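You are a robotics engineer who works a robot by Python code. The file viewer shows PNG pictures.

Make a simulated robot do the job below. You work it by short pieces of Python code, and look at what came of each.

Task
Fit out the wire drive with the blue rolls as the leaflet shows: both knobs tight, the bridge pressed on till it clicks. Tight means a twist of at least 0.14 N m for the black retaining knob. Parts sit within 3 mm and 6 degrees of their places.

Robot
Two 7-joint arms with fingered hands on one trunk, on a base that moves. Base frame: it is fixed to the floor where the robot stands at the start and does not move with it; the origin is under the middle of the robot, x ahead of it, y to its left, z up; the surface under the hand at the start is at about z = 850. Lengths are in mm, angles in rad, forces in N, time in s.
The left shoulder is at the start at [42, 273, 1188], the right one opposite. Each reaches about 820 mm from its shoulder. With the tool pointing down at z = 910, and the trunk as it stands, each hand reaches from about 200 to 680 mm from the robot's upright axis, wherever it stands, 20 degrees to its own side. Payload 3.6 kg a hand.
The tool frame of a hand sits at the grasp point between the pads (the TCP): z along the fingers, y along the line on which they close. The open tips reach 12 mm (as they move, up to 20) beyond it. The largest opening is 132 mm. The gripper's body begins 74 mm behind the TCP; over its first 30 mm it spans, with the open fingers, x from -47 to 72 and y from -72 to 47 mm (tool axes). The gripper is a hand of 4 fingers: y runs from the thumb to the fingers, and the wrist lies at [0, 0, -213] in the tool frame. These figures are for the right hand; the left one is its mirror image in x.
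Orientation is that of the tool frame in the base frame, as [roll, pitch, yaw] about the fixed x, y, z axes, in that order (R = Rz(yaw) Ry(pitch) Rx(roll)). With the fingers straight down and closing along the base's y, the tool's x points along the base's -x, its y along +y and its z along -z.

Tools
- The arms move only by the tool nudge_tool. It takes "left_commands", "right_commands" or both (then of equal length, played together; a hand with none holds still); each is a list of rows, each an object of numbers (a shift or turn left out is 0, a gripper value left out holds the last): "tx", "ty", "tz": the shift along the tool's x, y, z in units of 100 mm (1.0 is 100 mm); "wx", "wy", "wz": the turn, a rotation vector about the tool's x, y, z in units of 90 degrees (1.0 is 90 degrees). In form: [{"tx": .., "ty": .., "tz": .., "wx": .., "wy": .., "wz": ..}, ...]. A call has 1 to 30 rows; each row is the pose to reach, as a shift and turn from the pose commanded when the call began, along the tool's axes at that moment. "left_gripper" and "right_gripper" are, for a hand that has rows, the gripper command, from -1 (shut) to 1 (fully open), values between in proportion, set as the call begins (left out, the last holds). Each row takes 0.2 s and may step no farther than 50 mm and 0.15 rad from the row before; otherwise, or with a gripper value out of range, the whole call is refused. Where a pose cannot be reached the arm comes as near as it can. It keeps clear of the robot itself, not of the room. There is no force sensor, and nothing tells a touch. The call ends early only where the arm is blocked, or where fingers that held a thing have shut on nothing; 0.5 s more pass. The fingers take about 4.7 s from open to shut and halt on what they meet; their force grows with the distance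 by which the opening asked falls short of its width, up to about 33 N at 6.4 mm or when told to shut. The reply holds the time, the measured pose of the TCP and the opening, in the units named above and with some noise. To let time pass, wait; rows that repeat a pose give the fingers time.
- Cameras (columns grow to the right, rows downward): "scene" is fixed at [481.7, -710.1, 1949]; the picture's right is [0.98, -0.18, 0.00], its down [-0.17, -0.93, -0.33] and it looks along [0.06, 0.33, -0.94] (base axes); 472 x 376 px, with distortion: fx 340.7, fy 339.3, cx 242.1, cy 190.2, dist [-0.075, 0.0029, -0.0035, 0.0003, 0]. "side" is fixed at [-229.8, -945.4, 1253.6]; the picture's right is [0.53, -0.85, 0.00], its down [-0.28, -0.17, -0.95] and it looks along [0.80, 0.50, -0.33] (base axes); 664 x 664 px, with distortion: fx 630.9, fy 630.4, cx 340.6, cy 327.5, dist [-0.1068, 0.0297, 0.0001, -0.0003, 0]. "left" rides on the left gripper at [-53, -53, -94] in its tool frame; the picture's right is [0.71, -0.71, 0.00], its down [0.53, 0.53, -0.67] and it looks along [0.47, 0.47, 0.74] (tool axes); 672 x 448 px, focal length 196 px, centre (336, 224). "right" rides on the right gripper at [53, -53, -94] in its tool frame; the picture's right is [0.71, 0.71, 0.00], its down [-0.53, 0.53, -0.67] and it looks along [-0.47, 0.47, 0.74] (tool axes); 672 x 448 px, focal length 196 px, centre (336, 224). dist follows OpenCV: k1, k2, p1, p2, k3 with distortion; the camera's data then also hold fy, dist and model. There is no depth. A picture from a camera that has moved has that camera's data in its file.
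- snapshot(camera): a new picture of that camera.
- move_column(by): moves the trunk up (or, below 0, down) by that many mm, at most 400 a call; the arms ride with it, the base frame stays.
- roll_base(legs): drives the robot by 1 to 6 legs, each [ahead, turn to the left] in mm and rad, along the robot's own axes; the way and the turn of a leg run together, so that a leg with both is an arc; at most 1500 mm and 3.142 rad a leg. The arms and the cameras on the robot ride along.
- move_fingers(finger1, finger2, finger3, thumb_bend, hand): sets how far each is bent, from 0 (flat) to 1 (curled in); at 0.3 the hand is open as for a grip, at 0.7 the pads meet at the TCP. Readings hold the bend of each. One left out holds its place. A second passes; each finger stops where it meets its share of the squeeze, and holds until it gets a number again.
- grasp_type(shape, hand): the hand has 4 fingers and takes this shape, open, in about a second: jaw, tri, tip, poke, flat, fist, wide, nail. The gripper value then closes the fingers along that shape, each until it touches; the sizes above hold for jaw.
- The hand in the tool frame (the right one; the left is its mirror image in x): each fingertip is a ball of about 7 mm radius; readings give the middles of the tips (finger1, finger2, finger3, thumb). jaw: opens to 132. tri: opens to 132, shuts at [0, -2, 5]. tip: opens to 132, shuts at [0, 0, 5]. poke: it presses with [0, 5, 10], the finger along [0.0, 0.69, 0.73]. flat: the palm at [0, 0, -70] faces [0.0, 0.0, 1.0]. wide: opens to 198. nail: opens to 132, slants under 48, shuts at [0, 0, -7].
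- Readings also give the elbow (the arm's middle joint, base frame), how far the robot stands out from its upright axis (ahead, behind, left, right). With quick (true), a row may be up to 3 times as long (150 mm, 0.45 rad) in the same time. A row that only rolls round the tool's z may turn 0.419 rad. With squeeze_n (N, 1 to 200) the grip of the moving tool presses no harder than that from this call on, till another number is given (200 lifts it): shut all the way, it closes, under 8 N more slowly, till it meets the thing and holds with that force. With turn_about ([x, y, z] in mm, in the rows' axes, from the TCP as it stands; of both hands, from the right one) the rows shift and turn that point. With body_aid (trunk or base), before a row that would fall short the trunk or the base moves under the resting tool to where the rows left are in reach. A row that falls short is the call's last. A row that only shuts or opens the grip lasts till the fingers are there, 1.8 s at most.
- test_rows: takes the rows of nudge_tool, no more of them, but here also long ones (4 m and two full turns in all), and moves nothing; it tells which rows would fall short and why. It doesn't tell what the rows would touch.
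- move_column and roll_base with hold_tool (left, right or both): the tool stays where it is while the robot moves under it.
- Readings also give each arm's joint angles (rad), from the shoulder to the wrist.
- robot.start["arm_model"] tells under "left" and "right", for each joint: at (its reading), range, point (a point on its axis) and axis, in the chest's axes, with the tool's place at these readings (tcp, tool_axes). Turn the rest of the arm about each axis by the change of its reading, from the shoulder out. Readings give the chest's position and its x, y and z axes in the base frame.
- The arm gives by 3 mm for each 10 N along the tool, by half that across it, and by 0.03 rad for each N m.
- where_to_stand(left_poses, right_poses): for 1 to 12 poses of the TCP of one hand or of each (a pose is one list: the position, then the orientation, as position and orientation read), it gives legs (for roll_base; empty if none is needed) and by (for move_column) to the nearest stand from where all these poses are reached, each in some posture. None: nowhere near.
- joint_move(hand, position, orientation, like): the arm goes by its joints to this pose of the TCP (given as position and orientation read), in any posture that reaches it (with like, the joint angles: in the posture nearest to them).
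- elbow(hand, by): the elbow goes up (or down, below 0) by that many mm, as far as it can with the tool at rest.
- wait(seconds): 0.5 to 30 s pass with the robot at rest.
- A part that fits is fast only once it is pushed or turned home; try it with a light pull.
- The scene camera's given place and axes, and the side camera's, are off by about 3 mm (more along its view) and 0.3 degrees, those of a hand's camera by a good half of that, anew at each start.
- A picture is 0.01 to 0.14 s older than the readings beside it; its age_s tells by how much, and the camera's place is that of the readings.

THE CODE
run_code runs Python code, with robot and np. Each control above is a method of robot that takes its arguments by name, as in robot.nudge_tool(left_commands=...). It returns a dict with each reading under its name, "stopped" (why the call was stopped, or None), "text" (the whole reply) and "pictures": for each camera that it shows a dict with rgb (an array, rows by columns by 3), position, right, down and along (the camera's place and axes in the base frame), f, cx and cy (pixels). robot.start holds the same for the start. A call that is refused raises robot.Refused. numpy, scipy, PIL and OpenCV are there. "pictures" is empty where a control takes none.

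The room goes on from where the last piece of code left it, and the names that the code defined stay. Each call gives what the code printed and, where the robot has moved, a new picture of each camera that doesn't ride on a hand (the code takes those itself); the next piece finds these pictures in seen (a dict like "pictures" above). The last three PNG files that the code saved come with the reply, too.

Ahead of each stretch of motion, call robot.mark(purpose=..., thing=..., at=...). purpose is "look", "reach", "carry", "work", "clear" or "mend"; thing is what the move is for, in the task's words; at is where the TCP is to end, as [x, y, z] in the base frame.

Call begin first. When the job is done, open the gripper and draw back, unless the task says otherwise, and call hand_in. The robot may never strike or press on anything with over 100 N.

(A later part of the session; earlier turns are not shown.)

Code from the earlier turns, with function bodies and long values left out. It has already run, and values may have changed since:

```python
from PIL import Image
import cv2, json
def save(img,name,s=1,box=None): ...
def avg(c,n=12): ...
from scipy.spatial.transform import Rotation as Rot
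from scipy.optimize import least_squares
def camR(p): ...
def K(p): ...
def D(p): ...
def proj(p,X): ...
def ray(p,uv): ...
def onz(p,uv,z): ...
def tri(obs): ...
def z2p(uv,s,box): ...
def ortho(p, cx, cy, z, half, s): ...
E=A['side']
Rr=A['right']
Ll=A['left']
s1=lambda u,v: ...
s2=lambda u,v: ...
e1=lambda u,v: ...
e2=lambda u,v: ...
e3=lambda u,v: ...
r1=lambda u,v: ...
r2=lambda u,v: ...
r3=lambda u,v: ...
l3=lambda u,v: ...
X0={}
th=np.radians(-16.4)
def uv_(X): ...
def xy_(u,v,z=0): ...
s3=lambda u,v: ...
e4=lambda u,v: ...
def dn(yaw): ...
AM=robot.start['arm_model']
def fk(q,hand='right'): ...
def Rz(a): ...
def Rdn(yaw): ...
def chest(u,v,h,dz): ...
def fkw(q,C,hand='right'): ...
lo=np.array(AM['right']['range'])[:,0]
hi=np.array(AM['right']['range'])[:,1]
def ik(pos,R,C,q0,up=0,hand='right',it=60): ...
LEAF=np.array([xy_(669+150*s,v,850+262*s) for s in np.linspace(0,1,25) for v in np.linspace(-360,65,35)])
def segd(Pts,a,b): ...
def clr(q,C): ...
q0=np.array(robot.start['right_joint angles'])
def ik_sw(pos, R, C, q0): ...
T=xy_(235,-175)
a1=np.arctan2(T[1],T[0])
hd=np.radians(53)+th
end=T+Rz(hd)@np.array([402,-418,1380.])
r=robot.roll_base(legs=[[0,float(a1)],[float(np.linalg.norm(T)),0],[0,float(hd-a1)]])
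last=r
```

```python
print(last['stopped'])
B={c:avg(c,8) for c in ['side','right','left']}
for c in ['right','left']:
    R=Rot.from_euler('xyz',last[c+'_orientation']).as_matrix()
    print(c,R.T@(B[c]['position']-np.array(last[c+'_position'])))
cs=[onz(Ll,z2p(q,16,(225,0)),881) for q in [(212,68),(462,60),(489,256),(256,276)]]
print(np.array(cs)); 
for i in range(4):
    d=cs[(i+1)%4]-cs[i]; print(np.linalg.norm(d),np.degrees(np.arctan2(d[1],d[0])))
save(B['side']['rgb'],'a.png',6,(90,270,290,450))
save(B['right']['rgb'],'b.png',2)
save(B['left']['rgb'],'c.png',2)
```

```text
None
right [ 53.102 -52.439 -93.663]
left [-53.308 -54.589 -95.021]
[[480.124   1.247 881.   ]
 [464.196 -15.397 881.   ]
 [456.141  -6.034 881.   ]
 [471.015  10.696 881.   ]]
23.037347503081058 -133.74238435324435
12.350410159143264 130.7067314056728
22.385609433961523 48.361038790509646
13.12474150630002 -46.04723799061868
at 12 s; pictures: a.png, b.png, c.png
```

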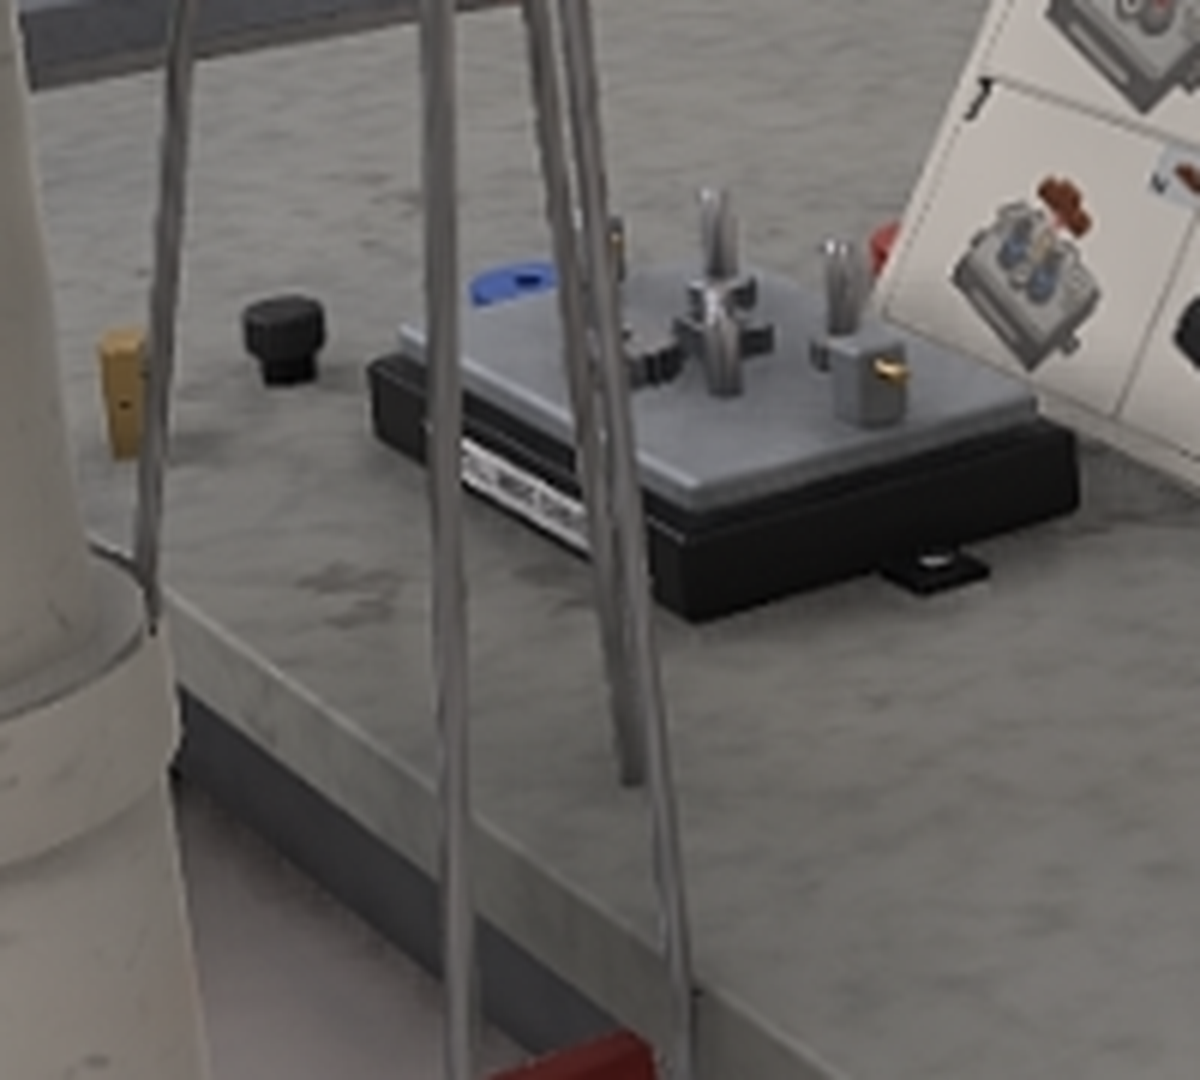

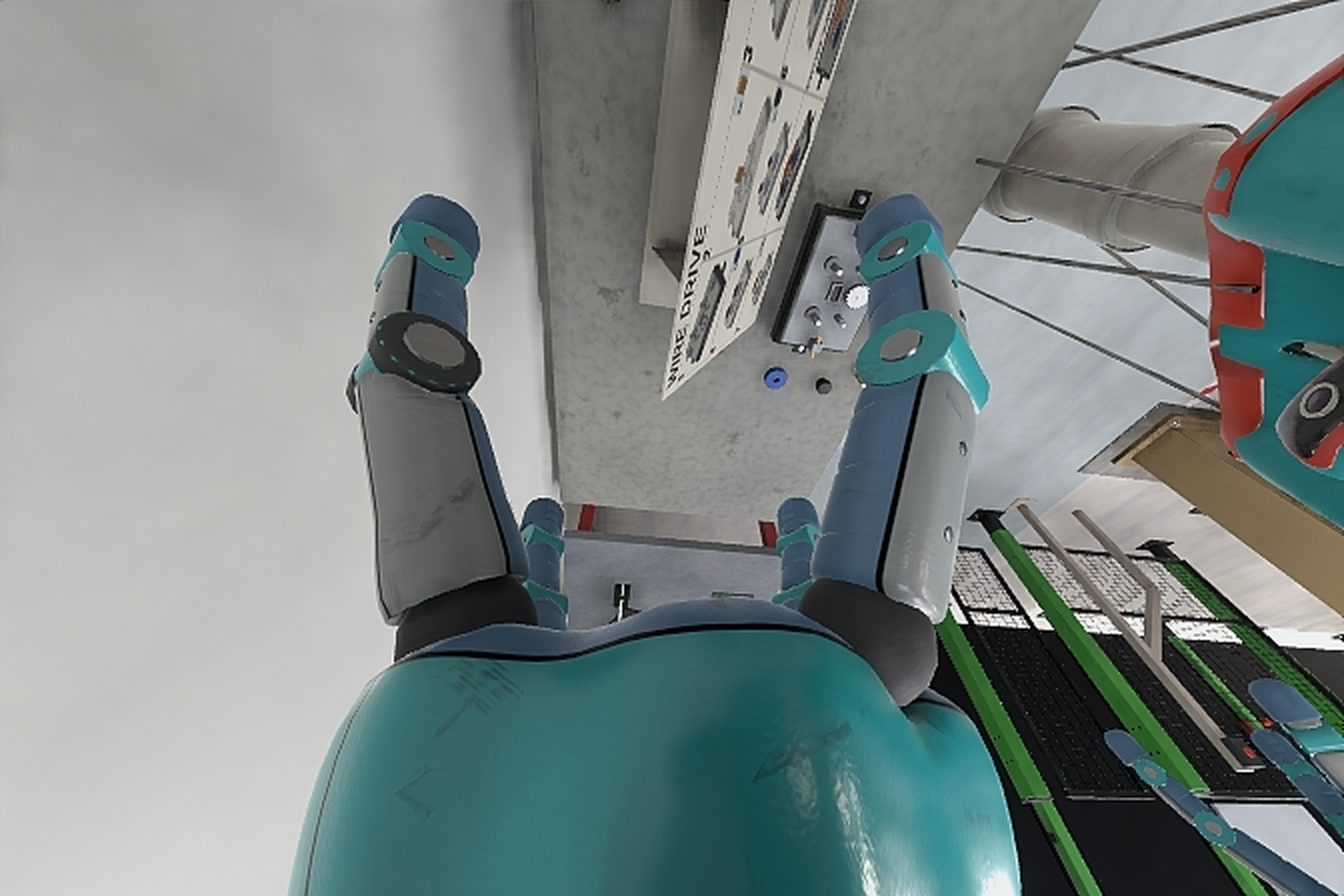

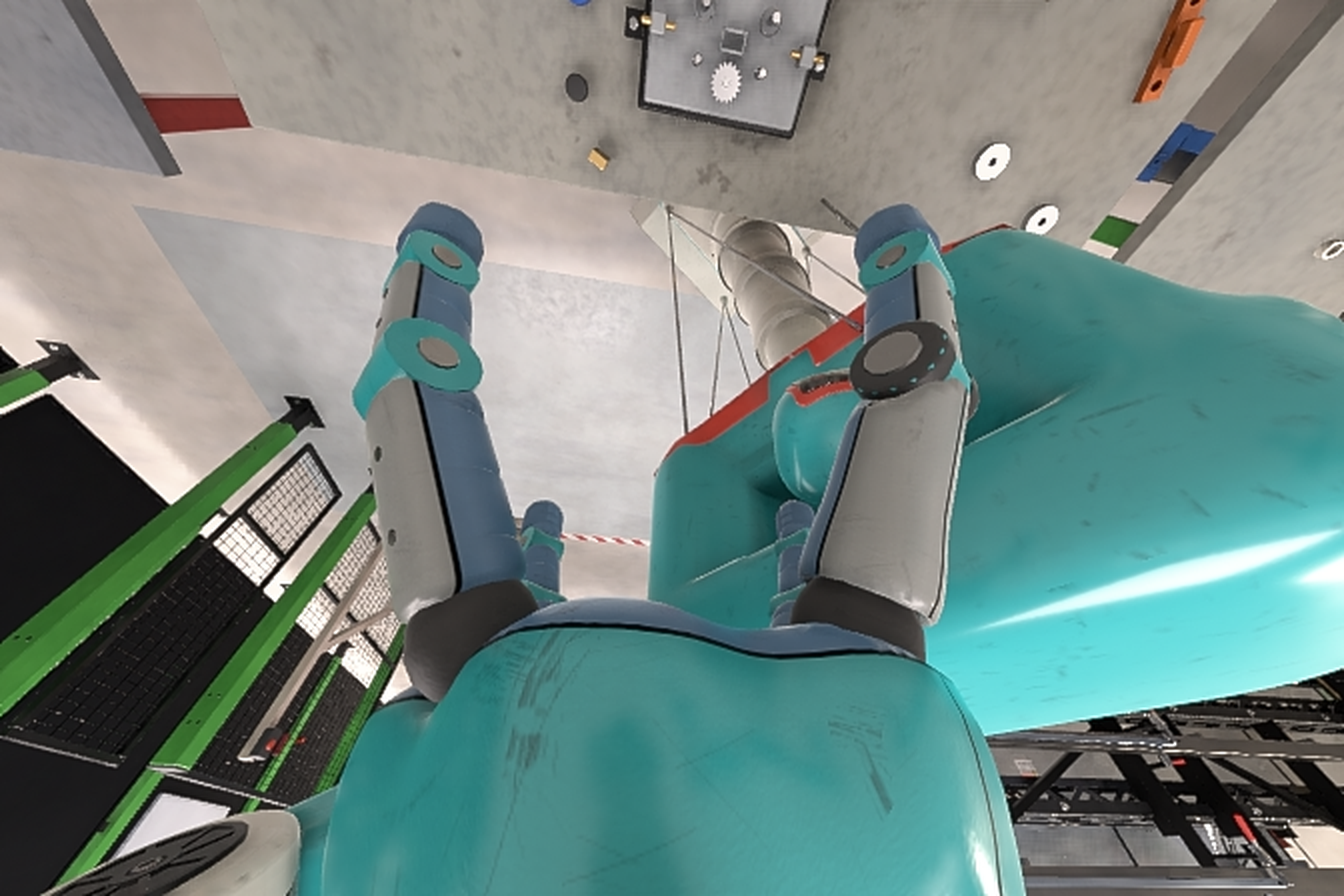

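```python
from scipy.interpolate import PchipInterpolator
g0=cv2.cvtColor(E['rgb'],cv2.COLOR_RGB2GRAY)[330:600,280:640].astype(np.float32);g1=cv2.cvtColor(B['side']['rgb'],cv2.COLOR_RGB2GRAY)[330:600,280:640].astype(np.float32)
print('table shift px',cv2.phaseCorrelate(g0,g1))
class St: pass
st=St(); st.p=np.array(last['right_position'],float); st.yaw=last['right_orientation'][2]+np.pi; st.R=Rdn(st.yaw); st.log=[]
def Cnow(): return np.array(last['chest position']),np.array(last['chest axes']).T
def path(wps,step=40,rstep=.14):
    # wps: (pos,yaw); smooth curve, eased ends
    W=np.array([np.r_[st.p,st.yaw]]+[np.r_[np.array(p,float),y] for p,y in wps])
    cost=lambda d: np.maximum(np.linalg.norm(d[:,:3],axis=1)/step,np.abs(d[:,3])/rstep)
    s=np.r_[0,np.cumsum(cost(np.diff(W,axis=0))+1e-6)]
    F=PchipInterpolator(s,W)(np.linspace(0,s[-1],400)); L=np.r_[0,np.cumsum(cost(np.diff(F,axis=0))+1e-9)]
    n=max(1,int(np.ceil(L[-1]-1e-3)))
    while True:
        w=np.array([min(1,.45+.35*min(i,n-1-i)) for i in range(n)]) if L[-1]>2 else np.ones(n)
        if w.sum()>=L[-1]-1e-3: break
        n+=1
    t=np.cumsum(w)/w.sum()*L[-1]
    return np.array([np.interp(t,L,F[:,j]) for j in range(4)]).T
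def rows_of(Wp):
    out=[]
    for w in Wp:
        t=st.R.T@(w[:3]-st.p)/100; rv=np.array([0,0,-(w[3]-st.yaw)])/(np.pi/2)
        out.append(dict(zip(['tx','ty','tz','wx','wy','wz'],[round(float(x),5) for x in np.r_[t,rv]])))
    return out
def rep(r):
    R=Rot.from_euler('xyz',r['right_orientation']).as_matrix()
    print('t',r['time_s'],'stop',r['stopped'],'| cmd uv',uv_(st.p).round(1),'yaw %.1f'%np.degrees(st.yaw),'| err',(np.array(r['right_position'])-st.p).round(1),'rot mrad',(Rot.from_matrix(R@st.R.T).as_rotvec()*1000).round(),'| w',r['right_width'])
    print('   q',r['right_joint angles'],'elbow',uv_(r['right_elbow']).round(),'chest z',r['chest position'][2],'tips',r['right_fingertips'])
def run(Wp,w=None,**kw):
    global last
    a=dict(right_commands=rows_of(Wp),**kw)
    if w is not None: a['right_gripper']=float(np.clip(w/66-1,-1,1))
    r=robot.nudge_tool(**a); last=r
    st.p=np.array(Wp[-1][:3],float); st.yaw=float(Wp[-1][3]); st.R=Rdn(st.yaw)
    st.log.append((st.p.copy(),st.yaw,{k:v for k,v in r.items() if k!='pictures'}))
    rep(r)
    if r['stopped'] or not r['text'].startswith('time_s'): print(r['text'][:400])
    return r
def go(wps,w=None,step=40,rstep=.14,**kw): return run(path(wps,step,rstep),w,**kw)
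def sim(Wp,every=2):
    q=np.array(last['right_joint angles']);C=Cnow()
    for i,w in enumerate(Wp):
        q,e=ik(w[:3],Rdn(w[3]),C,q)
        if i%every==0 or i==len(Wp)-1: print(i,uv_(w[:3]).round(),q.round(2),round(e,1),'elb',uv_(fkw(q,C)[0][3]).round(),clr(q,C))
    print(robot.test_rows(right_commands=rows_of(Wp))['text'])
rad=np.radians
Wp=path([(xy_(670,-30,1130),rad(42)),([468,-1.5,945],rad(47))])
sim(Wp)
```

```text
table shift px ((-0.029399073369773987, 0.03136411926857363), 0.9777974452109003)
0 [ 833. -117. 1366.] [ 1.45  1.5  -0.89  1.73 -1.24  1.96  2.22] 0.0 elb [ 810. -380. 1460.] {'fore': 347, 'wrist': 422, 'elb': 264, 'hand': 244, 'cam': 333}
2 [ 798. -102. 1306.] [ 1.34  1.49 -0.92  1.92 -1.27  1.81  2.34] 0.0 elb [ 814. -381. 1443.] {'fore': 316, 'wrist': 361, 'elb': 246, 'hand': 184, 'cam': 272}
4 [ 757.  -81. 1242.] [ 1.27  1.41 -0.98  2.06 -1.36  1.67  2.48] 0.0 elb [ 821. -361. 1420.] {'fore': 278, 'wrist': 300, 'elb': 220, 'hand': 131, 'cam': 212}
6 [ 713.  -56. 1181.] [ 1.21  1.26 -1.06  2.14 -1.5   1.59  2.64] 0.0 elb [ 826. -323. 1387.] {'fore': 234, 'wrist': 250, 'elb': 188, 'hand': 102, 'cam': 169}
8 [ 666.  -27. 1125.] [ 1.18  1.07 -1.15  2.14 -1.66  1.54  2.78] 0.0 elb [ 820. -272. 1349.] {'fore': 189, 'wrist': 218, 'elb': 149, 'hand': 110, 'cam': 154}
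10 [ 616.    5. 1074.] [ 1.15  0.85 -1.25  2.06 -1.8   1.52  2.89] 0.0 elb [ 799. -218. 1309.] {'fore': 151, 'wrist': 210, 'elb': 112, 'hand': 127, 'cam': 167}
12 [ 564.   42. 1028.] [ 1.14  0.62 -1.33  1.9  -1.91  1.49  2.93] 0.0 elb [ 762. -166. 1274.] {'fore': 135, 'wrist': 226, 'elb': 89, 'hand': 149, 'cam': 187}
14 [511.  82. 986.] [ 1.13  0.38 -1.39  1.67 -1.98  1.45  2.93] 0.0 elb [ 711. -121. 1246.] {'fore': 149, 'wrist': 254, 'elb': 97, 'hand': 175, 'cam': 211}
16 [462. 121. 953.] [ 1.14  0.16 -1.42  1.4  -2.01  1.39  2.88] 0.0 elb [ 653.  -87. 1229.] {'fore': 185, 'wrist': 286, 'elb': 135, 'hand': 207, 'cam': 236}
17 [449. 131. 945.] [ 1.14  0.1  -1.42  1.31 -2.01  1.38  2.85] 0.0 elb [ 636.  -80. 1226.] {'fore': 196, 'wrist': 294, 'elb': 149, 'hand': 216, 'cam': 243}
every row is in reach
right fingertips at the last pose, as now bent (base frame): [[417.0, -54.0, 941.0], [413.0, 48.0, 941.0], [515.0, 51.0, 941.0], [519.0, -51.0, 941.0]]
at 12 s; pictures: scene, side
```

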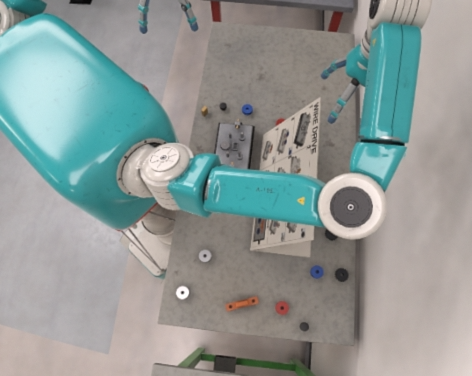

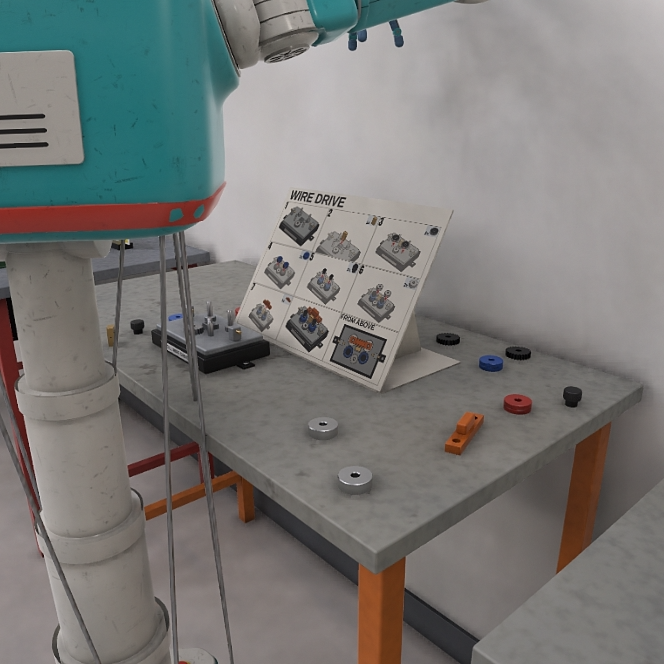

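```python
def mark(purpose,thing,at): robot.mark(purpose=purpose,thing=thing,at=[round(float(x),1) for x in at])
V_=[]
def shot(tag,n=10):
    p=avg('right',n); p['tag']=tag; p['cmd']=(st.p.copy(),st.yaw); p['rd']={k:v for k,v in last.items() if k!='pictures'}; V_.append(p)
    R=Rot.from_euler('xyz',last['right_orientation']).as_matrix()
    print('view',len(V_)-1,'cam in read tool',(R.T@(p['position']-np.array(last['right_position']))).round(1),'in cmd tool',(st.R.T@(p['position']-st.p)).round(1))
    return p
mark('reach','brass wire guide',[468,-1.5,884])
go([(xy_(690,-42,1170),rad(85)),(xy_(595,18,1060),rad(115))],w=56)
p=shot('over'); save(p['rgb'],'a.png',2)
```

```text
t 15.5 stop None | cmd uv [ 595.   18. 1060.] yaw 115.0 | err [-4.1  2.4  1.9] rot mrad [-0.  1. -1.] | w 56.5
   q [1.189, 0.759, -1.306, 2.023, -1.819, 1.496, 1.7] elbow [ 786. -191. 1304.] chest z 1356.0 tips [[34.1, 0.2, 5.7], [0.4, 34.3, 5.1], [-33.7, -0.1, 5.0], [0.4, -34.3, 5.6]]
view 0 cam in read tool [ 54.8 -53.2 -94.3] in cmd tool [ 50.9 -50.5 -96.2]
at 16 s; pictures: scene, side, a.png
```

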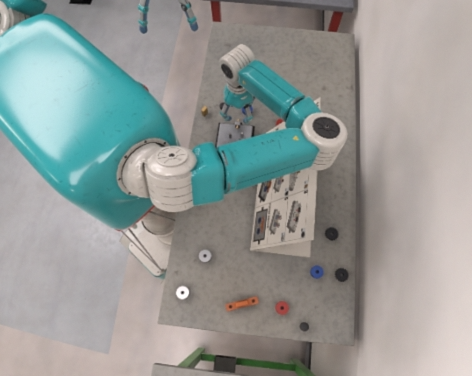

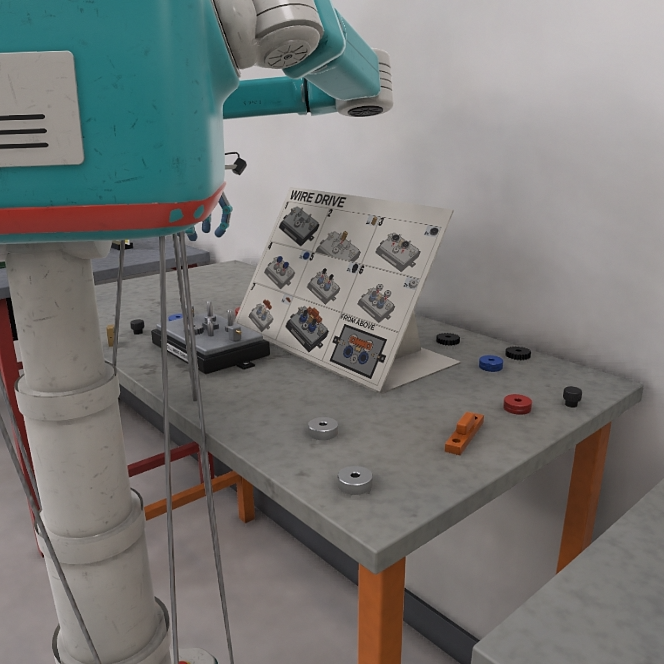

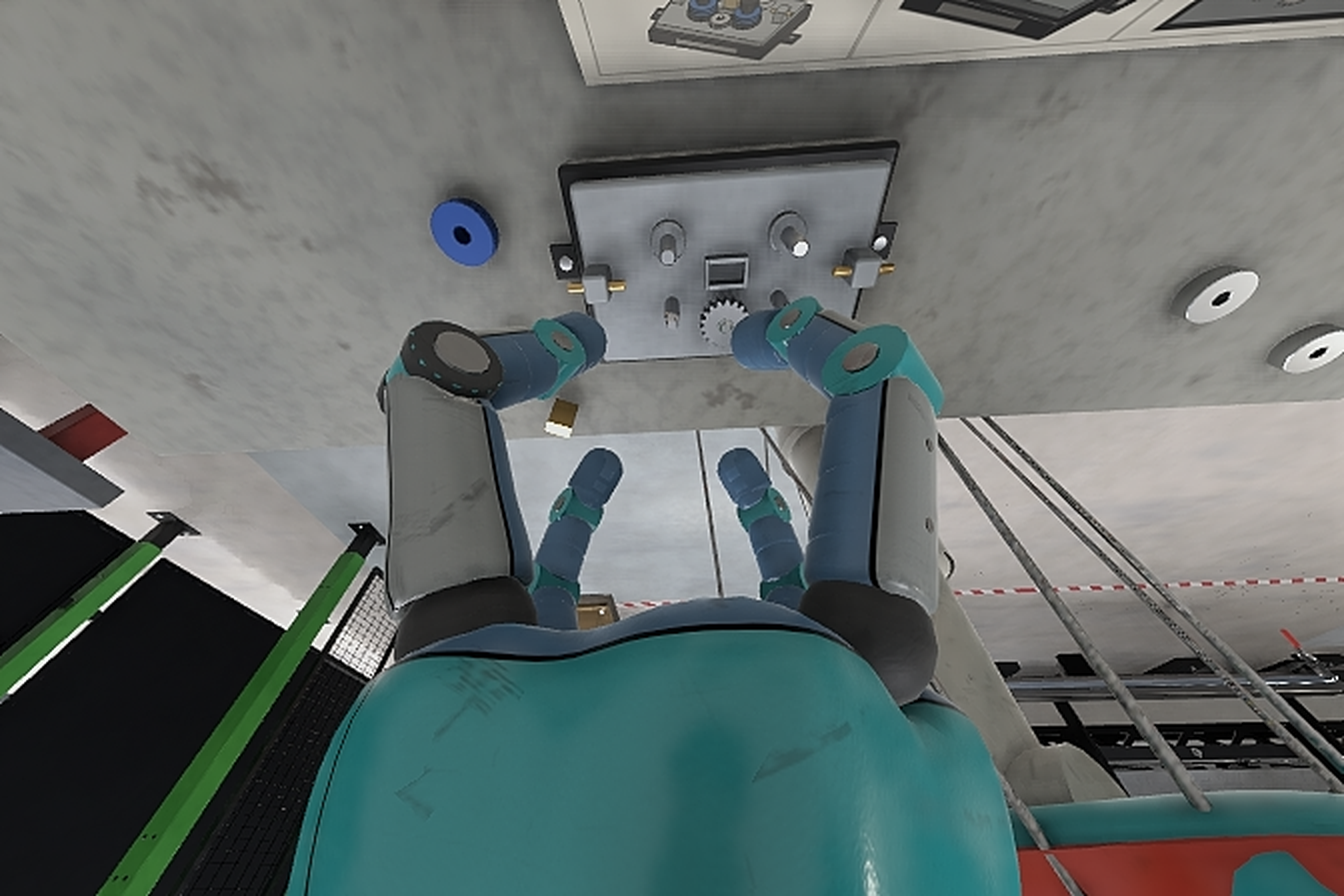

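```python
print(last['robot x, y, heading'],last['chest position'],last['right_bend'])
p=shot('over',24)
save(p['rgb'],'a.png',7,(265,60,460,200))
c=xy_(575,-15)
save(ortho(p,c[0],c[1],892,70,8),'b.png')
save(ortho(p,468,-1.5,881,30,12),'c.png')
```

```text
[198.1, -263.8, 0.65] [200.7, -261.0, 1356.0] [0.54, 0.54, 0.54, 0.53]
view 1 cam in read tool [ 54.8 -53.2 -94.3] in cmd tool [ 50.9 -50.5 -96.2]
at 16 s; pictures: a.png, b.png, c.png
```

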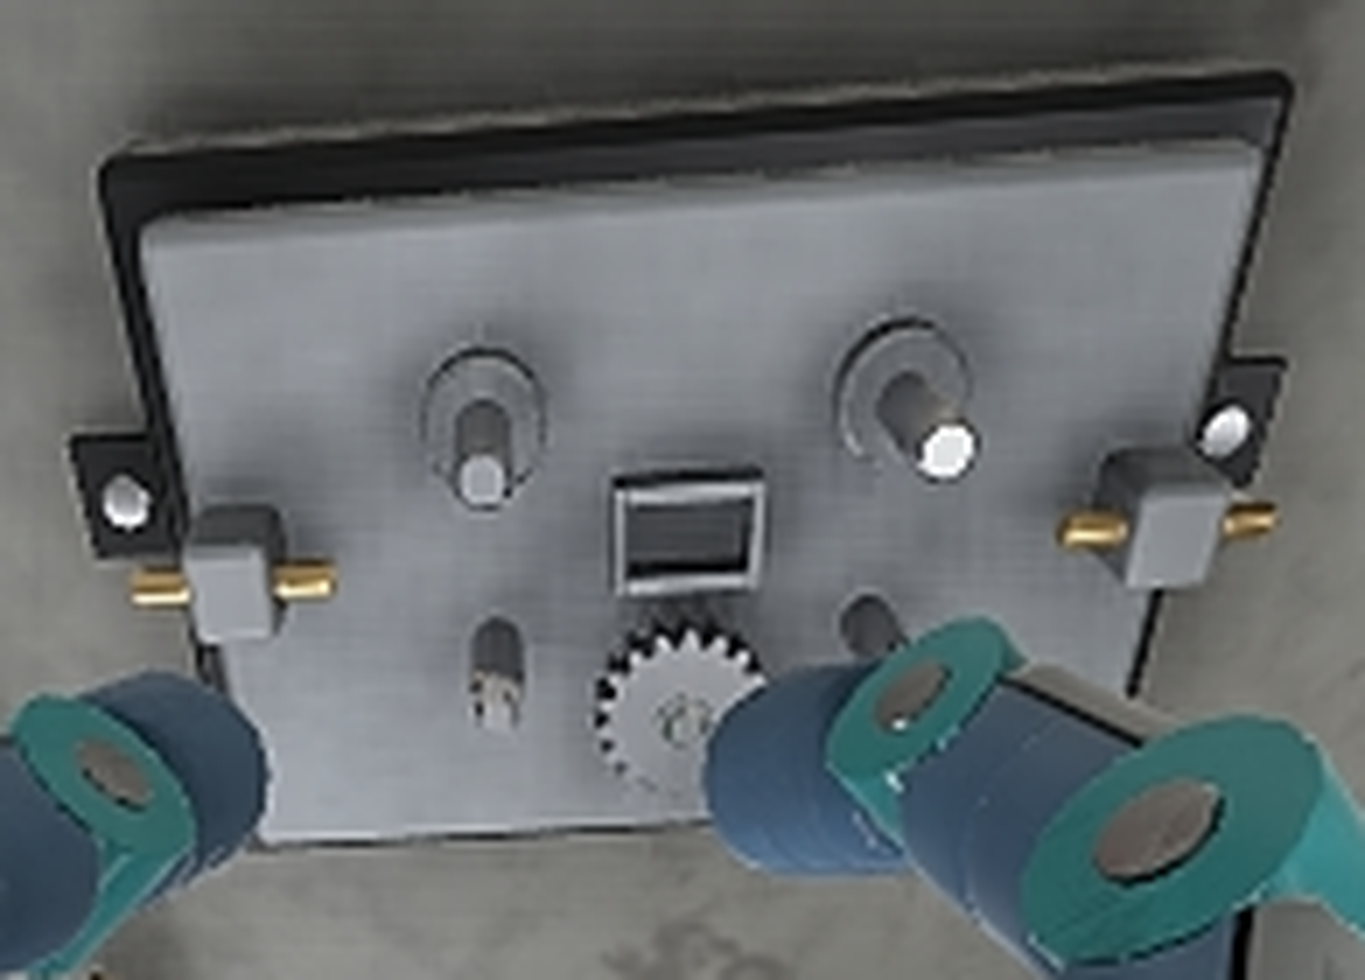

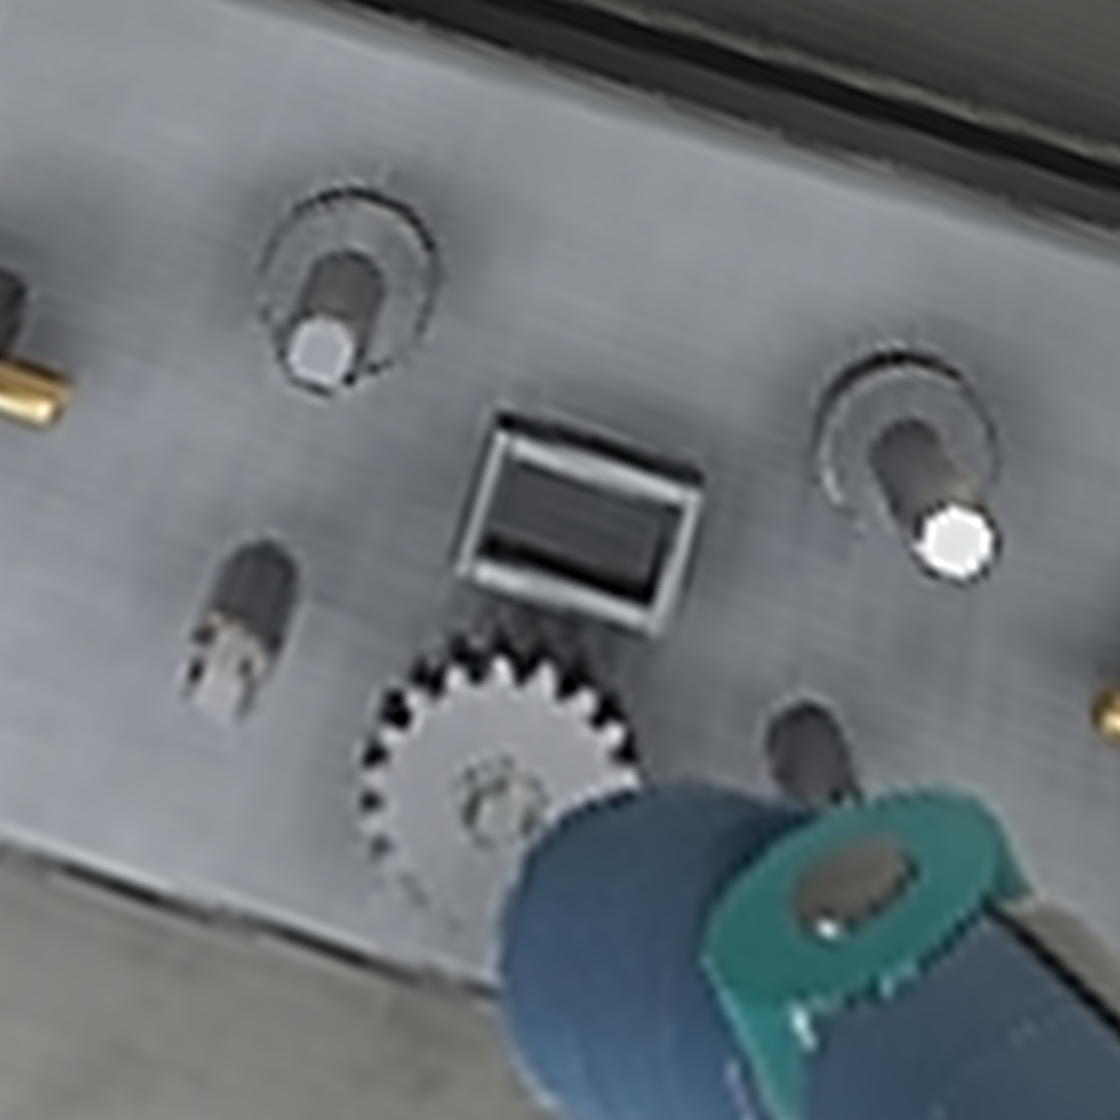

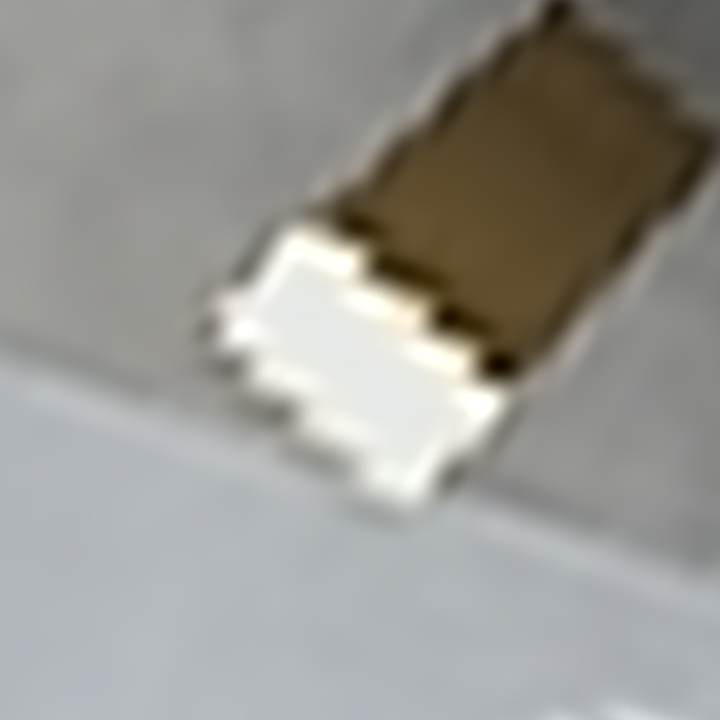

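```python
st.p=np.array(last['right_position'],float)
go([(xy_(490,100,975),rad(135)),([467.6,-1.6,918],rad(141))])
p=shot('brass',16); save(p['rgb'],'a.png',2); save(ortho(p,467.6,-1.6,881,30,12),'c.png')
```

```text
t 17.7 stop None | cmd uv [449.  130.5 918. ] yaw 141.0 | err [ 2.6 -1.8  0. ] rot mrad [-2. -1.  4.] | w 56.5
   q [1.148, 0.082, -1.508, 1.251, -1.974, 1.288, 1.203] elbow [ 630.  -80. 1227.] chest z 1356.0 tips [[34.1, 0.2, 5.7], [0.4, 34.3, 5.1], [-33.7, -0.1, 5.0], [0.4, -34.3, 5.6]]
view 2 cam in read tool [ 53.  -53.5 -95.9] in cmd tool [ 55.8 -54.1 -95.9]
at 18 s; pictures: scene, side, a.png, c.png
```

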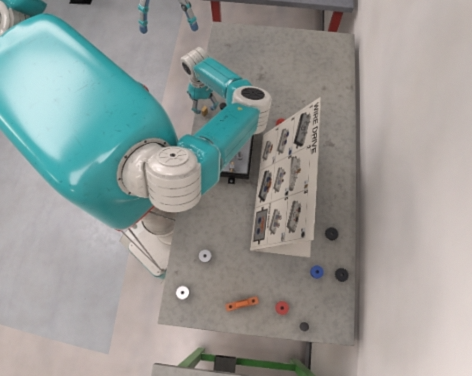

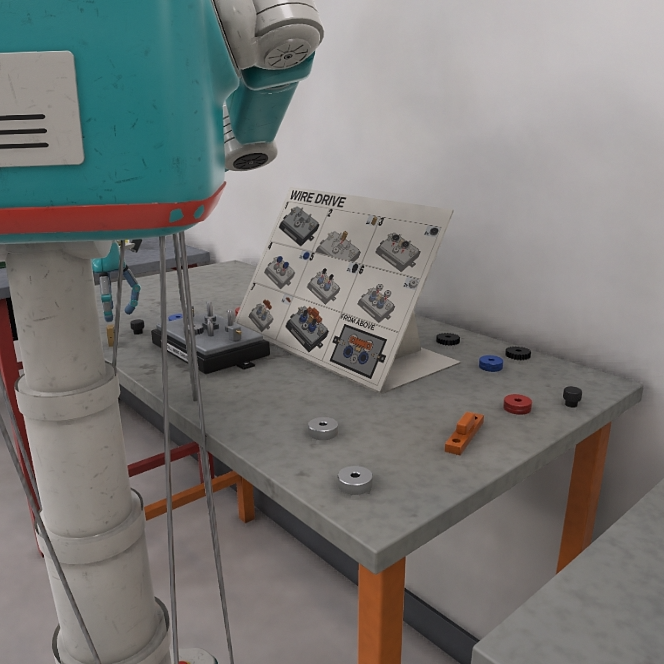

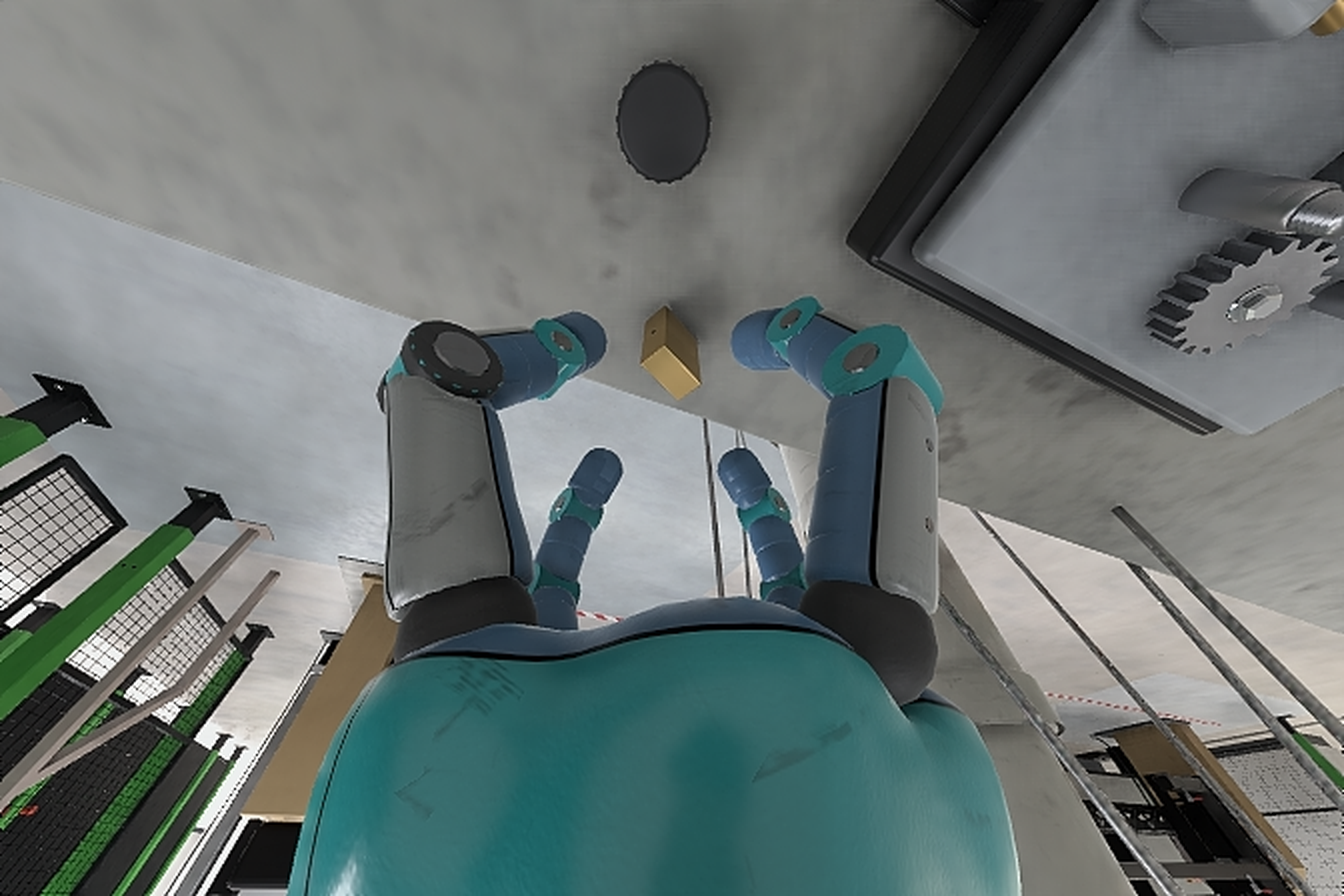

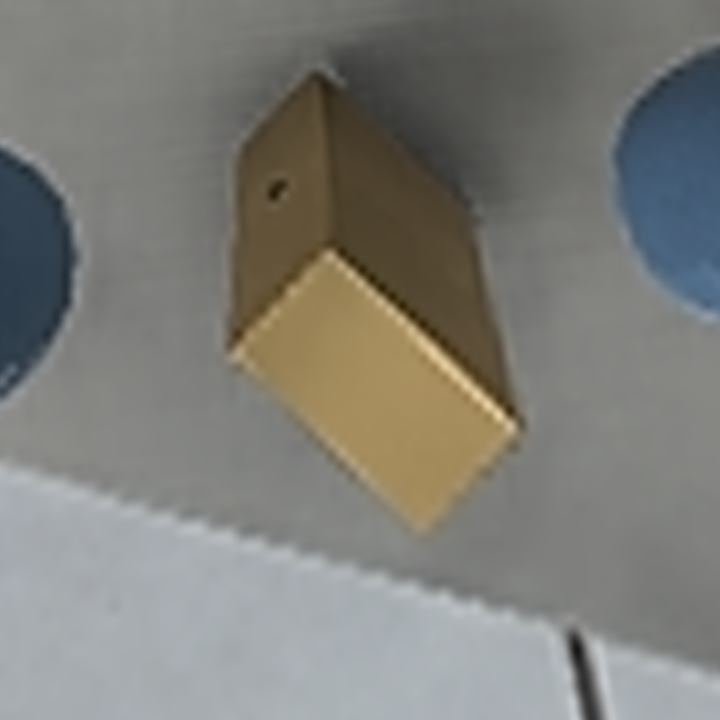

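```python
for p in [Rr,B['right']]+V_:
    rd=p.get('rd')
    if rd:
        R=Rot.from_euler('xyz',rd['right_orientation']).as_matrix(); print((camR(p)@R).round(4).ravel())
Rm=np.array([[.7071,.7071,0],[-.5261,.5261,-.6682],[-.4725,.4725,.7440]])
def toolcam(p,off=(53,-53,-94)):
    return dict(rgb=p['rgb'],position=np.array(off,float),right=Rm[0],down=Rm[1],along=Rm[2],f=p['f'],cx=p['cx'],cy=p['cy'])
def overlay(p,curves,name,s,box,col=(255,0,0)):
    im=np.array(Image.fromarray(p['rgb']).crop(box).resize(((box[2]-box[0])*s,(box[3]-box[1])*s),Image.BICUBIC))
    for c in curves:
        uv=(proj(p,c)-box[:2]+.5)*s-.5
        for q in uv: cv2.circle(im,(int(round(q[0])),int(round(q[1]))),1,col,-1)
    Image.fromarray(im).save(name)
def circ(c,r,n=48,ax=(0,0,1)):
    ax=np.array(ax,float);ax/=np.linalg.norm(ax); e1_=np.cross(ax,[.3,1,.01]);e1_/=np.linalg.norm(e1_);e2_=np.cross(ax,e1_)
    a=np.linspace(0,2*np.pi,n,endpoint=False); return np.array(c)+r*(np.cos(a)[:,None]*e1_+np.sin(a)[:,None]*e2_)
p=V_[-1]; tc=toolcam(p)
overlay(tc,[circ(t,7,40,np.array(t)-tc['position']) for t in last['right_fingertips']]+[[[0,0,z] for z in range(0,80,5)]],'a.png',7,(250,135,425,290))
save(p['rgb'],'b.png',8,(560,60,672,190))
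```

```text
[ 0.707  0.707 -0.    -0.526  0.526 -0.669 -0.472  0.473  0.743]
[ 0.707  0.707 -0.    -0.526  0.526 -0.669 -0.472  0.473  0.743]
[ 0.707  0.707  0.002 -0.525  0.526 -0.669 -0.474  0.472  0.743]
at 18 s; pictures: a.png, b.png
```

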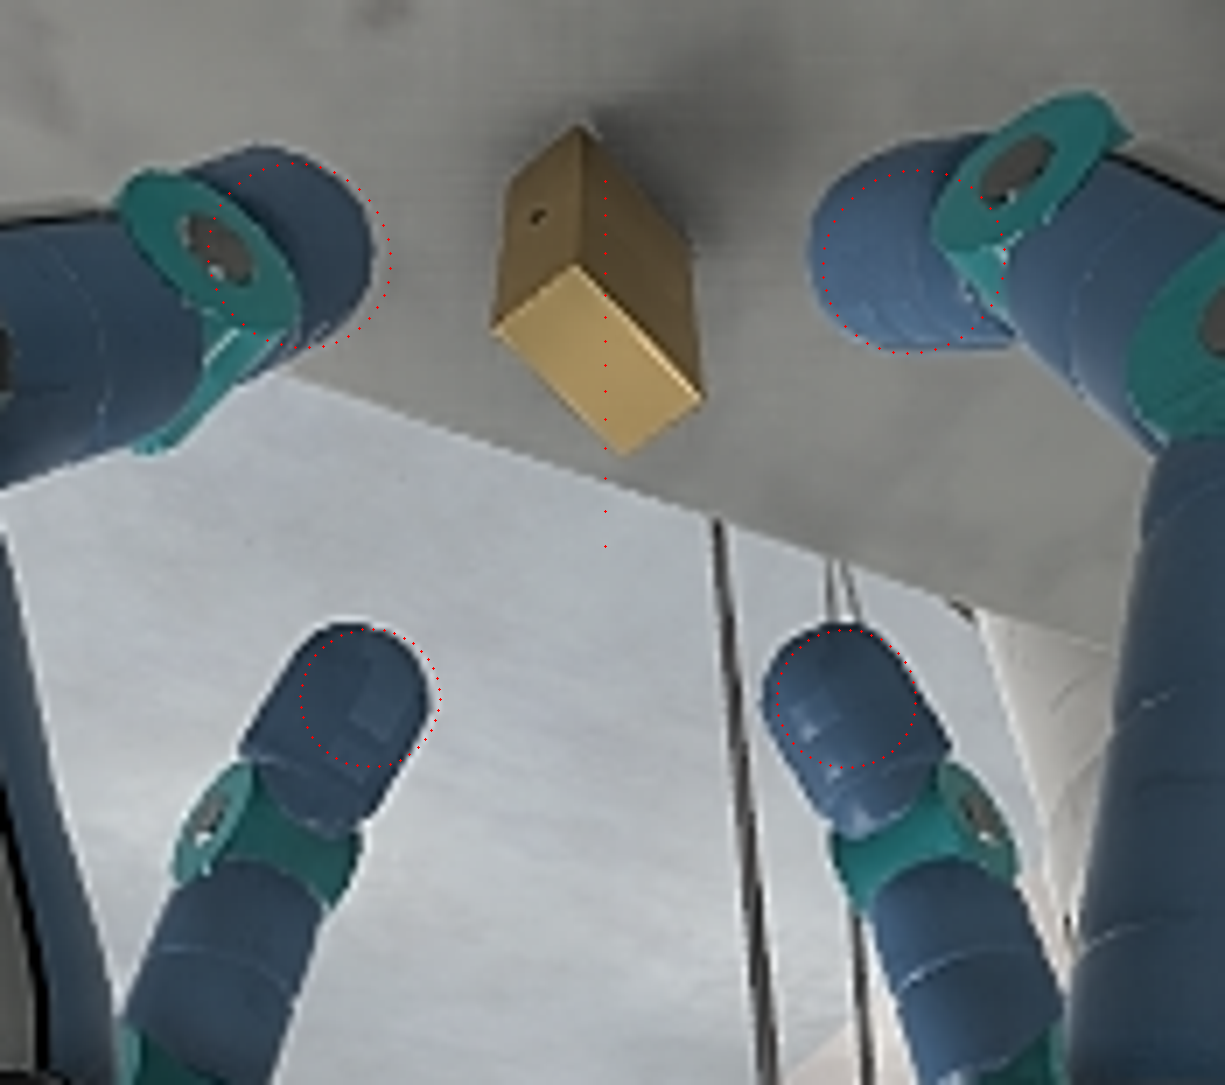

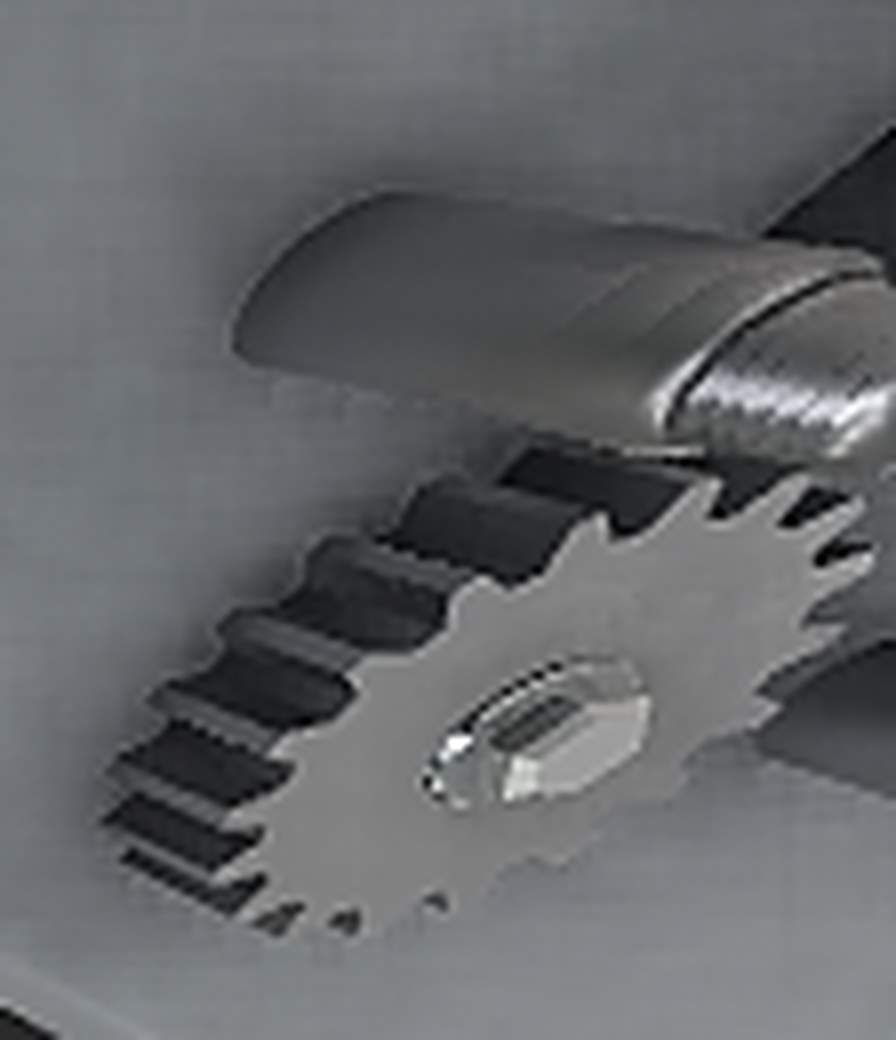

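```python
OFF=np.array([53.5,-51.9,-94.4])
p=V_[-1]; tc=toolcam(p,OFF)
obs=np.array([z2p(q,7,(250,135)) for q in [(577,264),(707,395),(625,456),(492,331),(580,123),(508,190),(692,245)]])
def box(x):
    c=np.array([[6,-11,0],[6,11,0],[-6,11,0],[-6,-11,0],[6,-11,x[4]],[-6,-11,x[4]],[6,11,x[4]]],float)
    return c@Rz(x[3]).T+x[:3]
s=least_squares(lambda x:(proj(tc,box(x))-obs).ravel(),[0,0,36,0,34]); print(s.x,np.degrees(s.x[3]),s.fun)
s=least_squares(lambda x:np.r_[(proj(tc,box(x))-obs).ravel(),x[2]+x[4]-71],[0,0,36,0,34]); print(s.x,np.degrees(s.x[3]),s.fun)
print(st.R@s.x[:3])
```

```text
[-3.064  4.091 37.562  0.052 36.457] 2.987389641165111 [-0.45  -0.184 -0.006  0.225  0.281 -0.053  0.112 -0.008 -0.159  0.247  0.312 -0.479 -0.032  0.268]
[-2.187  3.241 35.546  0.053 35.588] 3.0540567951476922 [-0.479 -0.433  0.232  0.305  0.332  0.137 -0.112 -0.106 -0.188  0.166  0.105 -0.418  0.187  0.499  0.134]
[ -3.739  -1.142 -35.546]
at 18 s; pictures: none, as the robot has not moved
```

```python
go([(st.p+[-3.7,-1.1,-37.5],rad(138))],w=40,step=20)
p=shot('brass2',8); tc=toolcam(p,OFF)
def boxedges(x):
    c=np.array([[6,-11,0],[6,11,0],[-6,11,0],[-6,-11,0],[6,-11,36],[-6,-11,36],[6,11,36]],float)@Rot.from_rotvec(x[3:6]).as_matrix().T+x[:3]
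    return [np.linspace(c[i],c[j],10) for i,j in [(0,1),(1,2),(2,3),(3,0),(0,4),(3,5),(1,6),(4,5),(4,6)]]
overlay(tc,boxedges([0,0,-2,0,0,0]),'a.png',7,(250,135,425,290))
```

```text
t 18.6 stop None | cmd uv [445.8 128.4 880.5] yaw 138.0 | err [ 1.4 -2.5  0.3] rot mrad [ 4.  0. -1.] | w 43.8
   q [1.086, 0.037, -1.543, 1.152, -2.016, 1.222, 1.223] elbow [ 616.  -84. 1205.] chest z 1356.0 tips [[25.8, -0.4, 5.1], [0.2, 25.4, 3.9], [-25.9, 0.0, 4.5], [-0.6, -26.0, 4.1]]
view 3 cam in read tool [ 54.5 -54.  -95.6] in cmd tool [ 57.6 -52.8 -95.9]
at 19 s; pictures: scene, side, a.png
```

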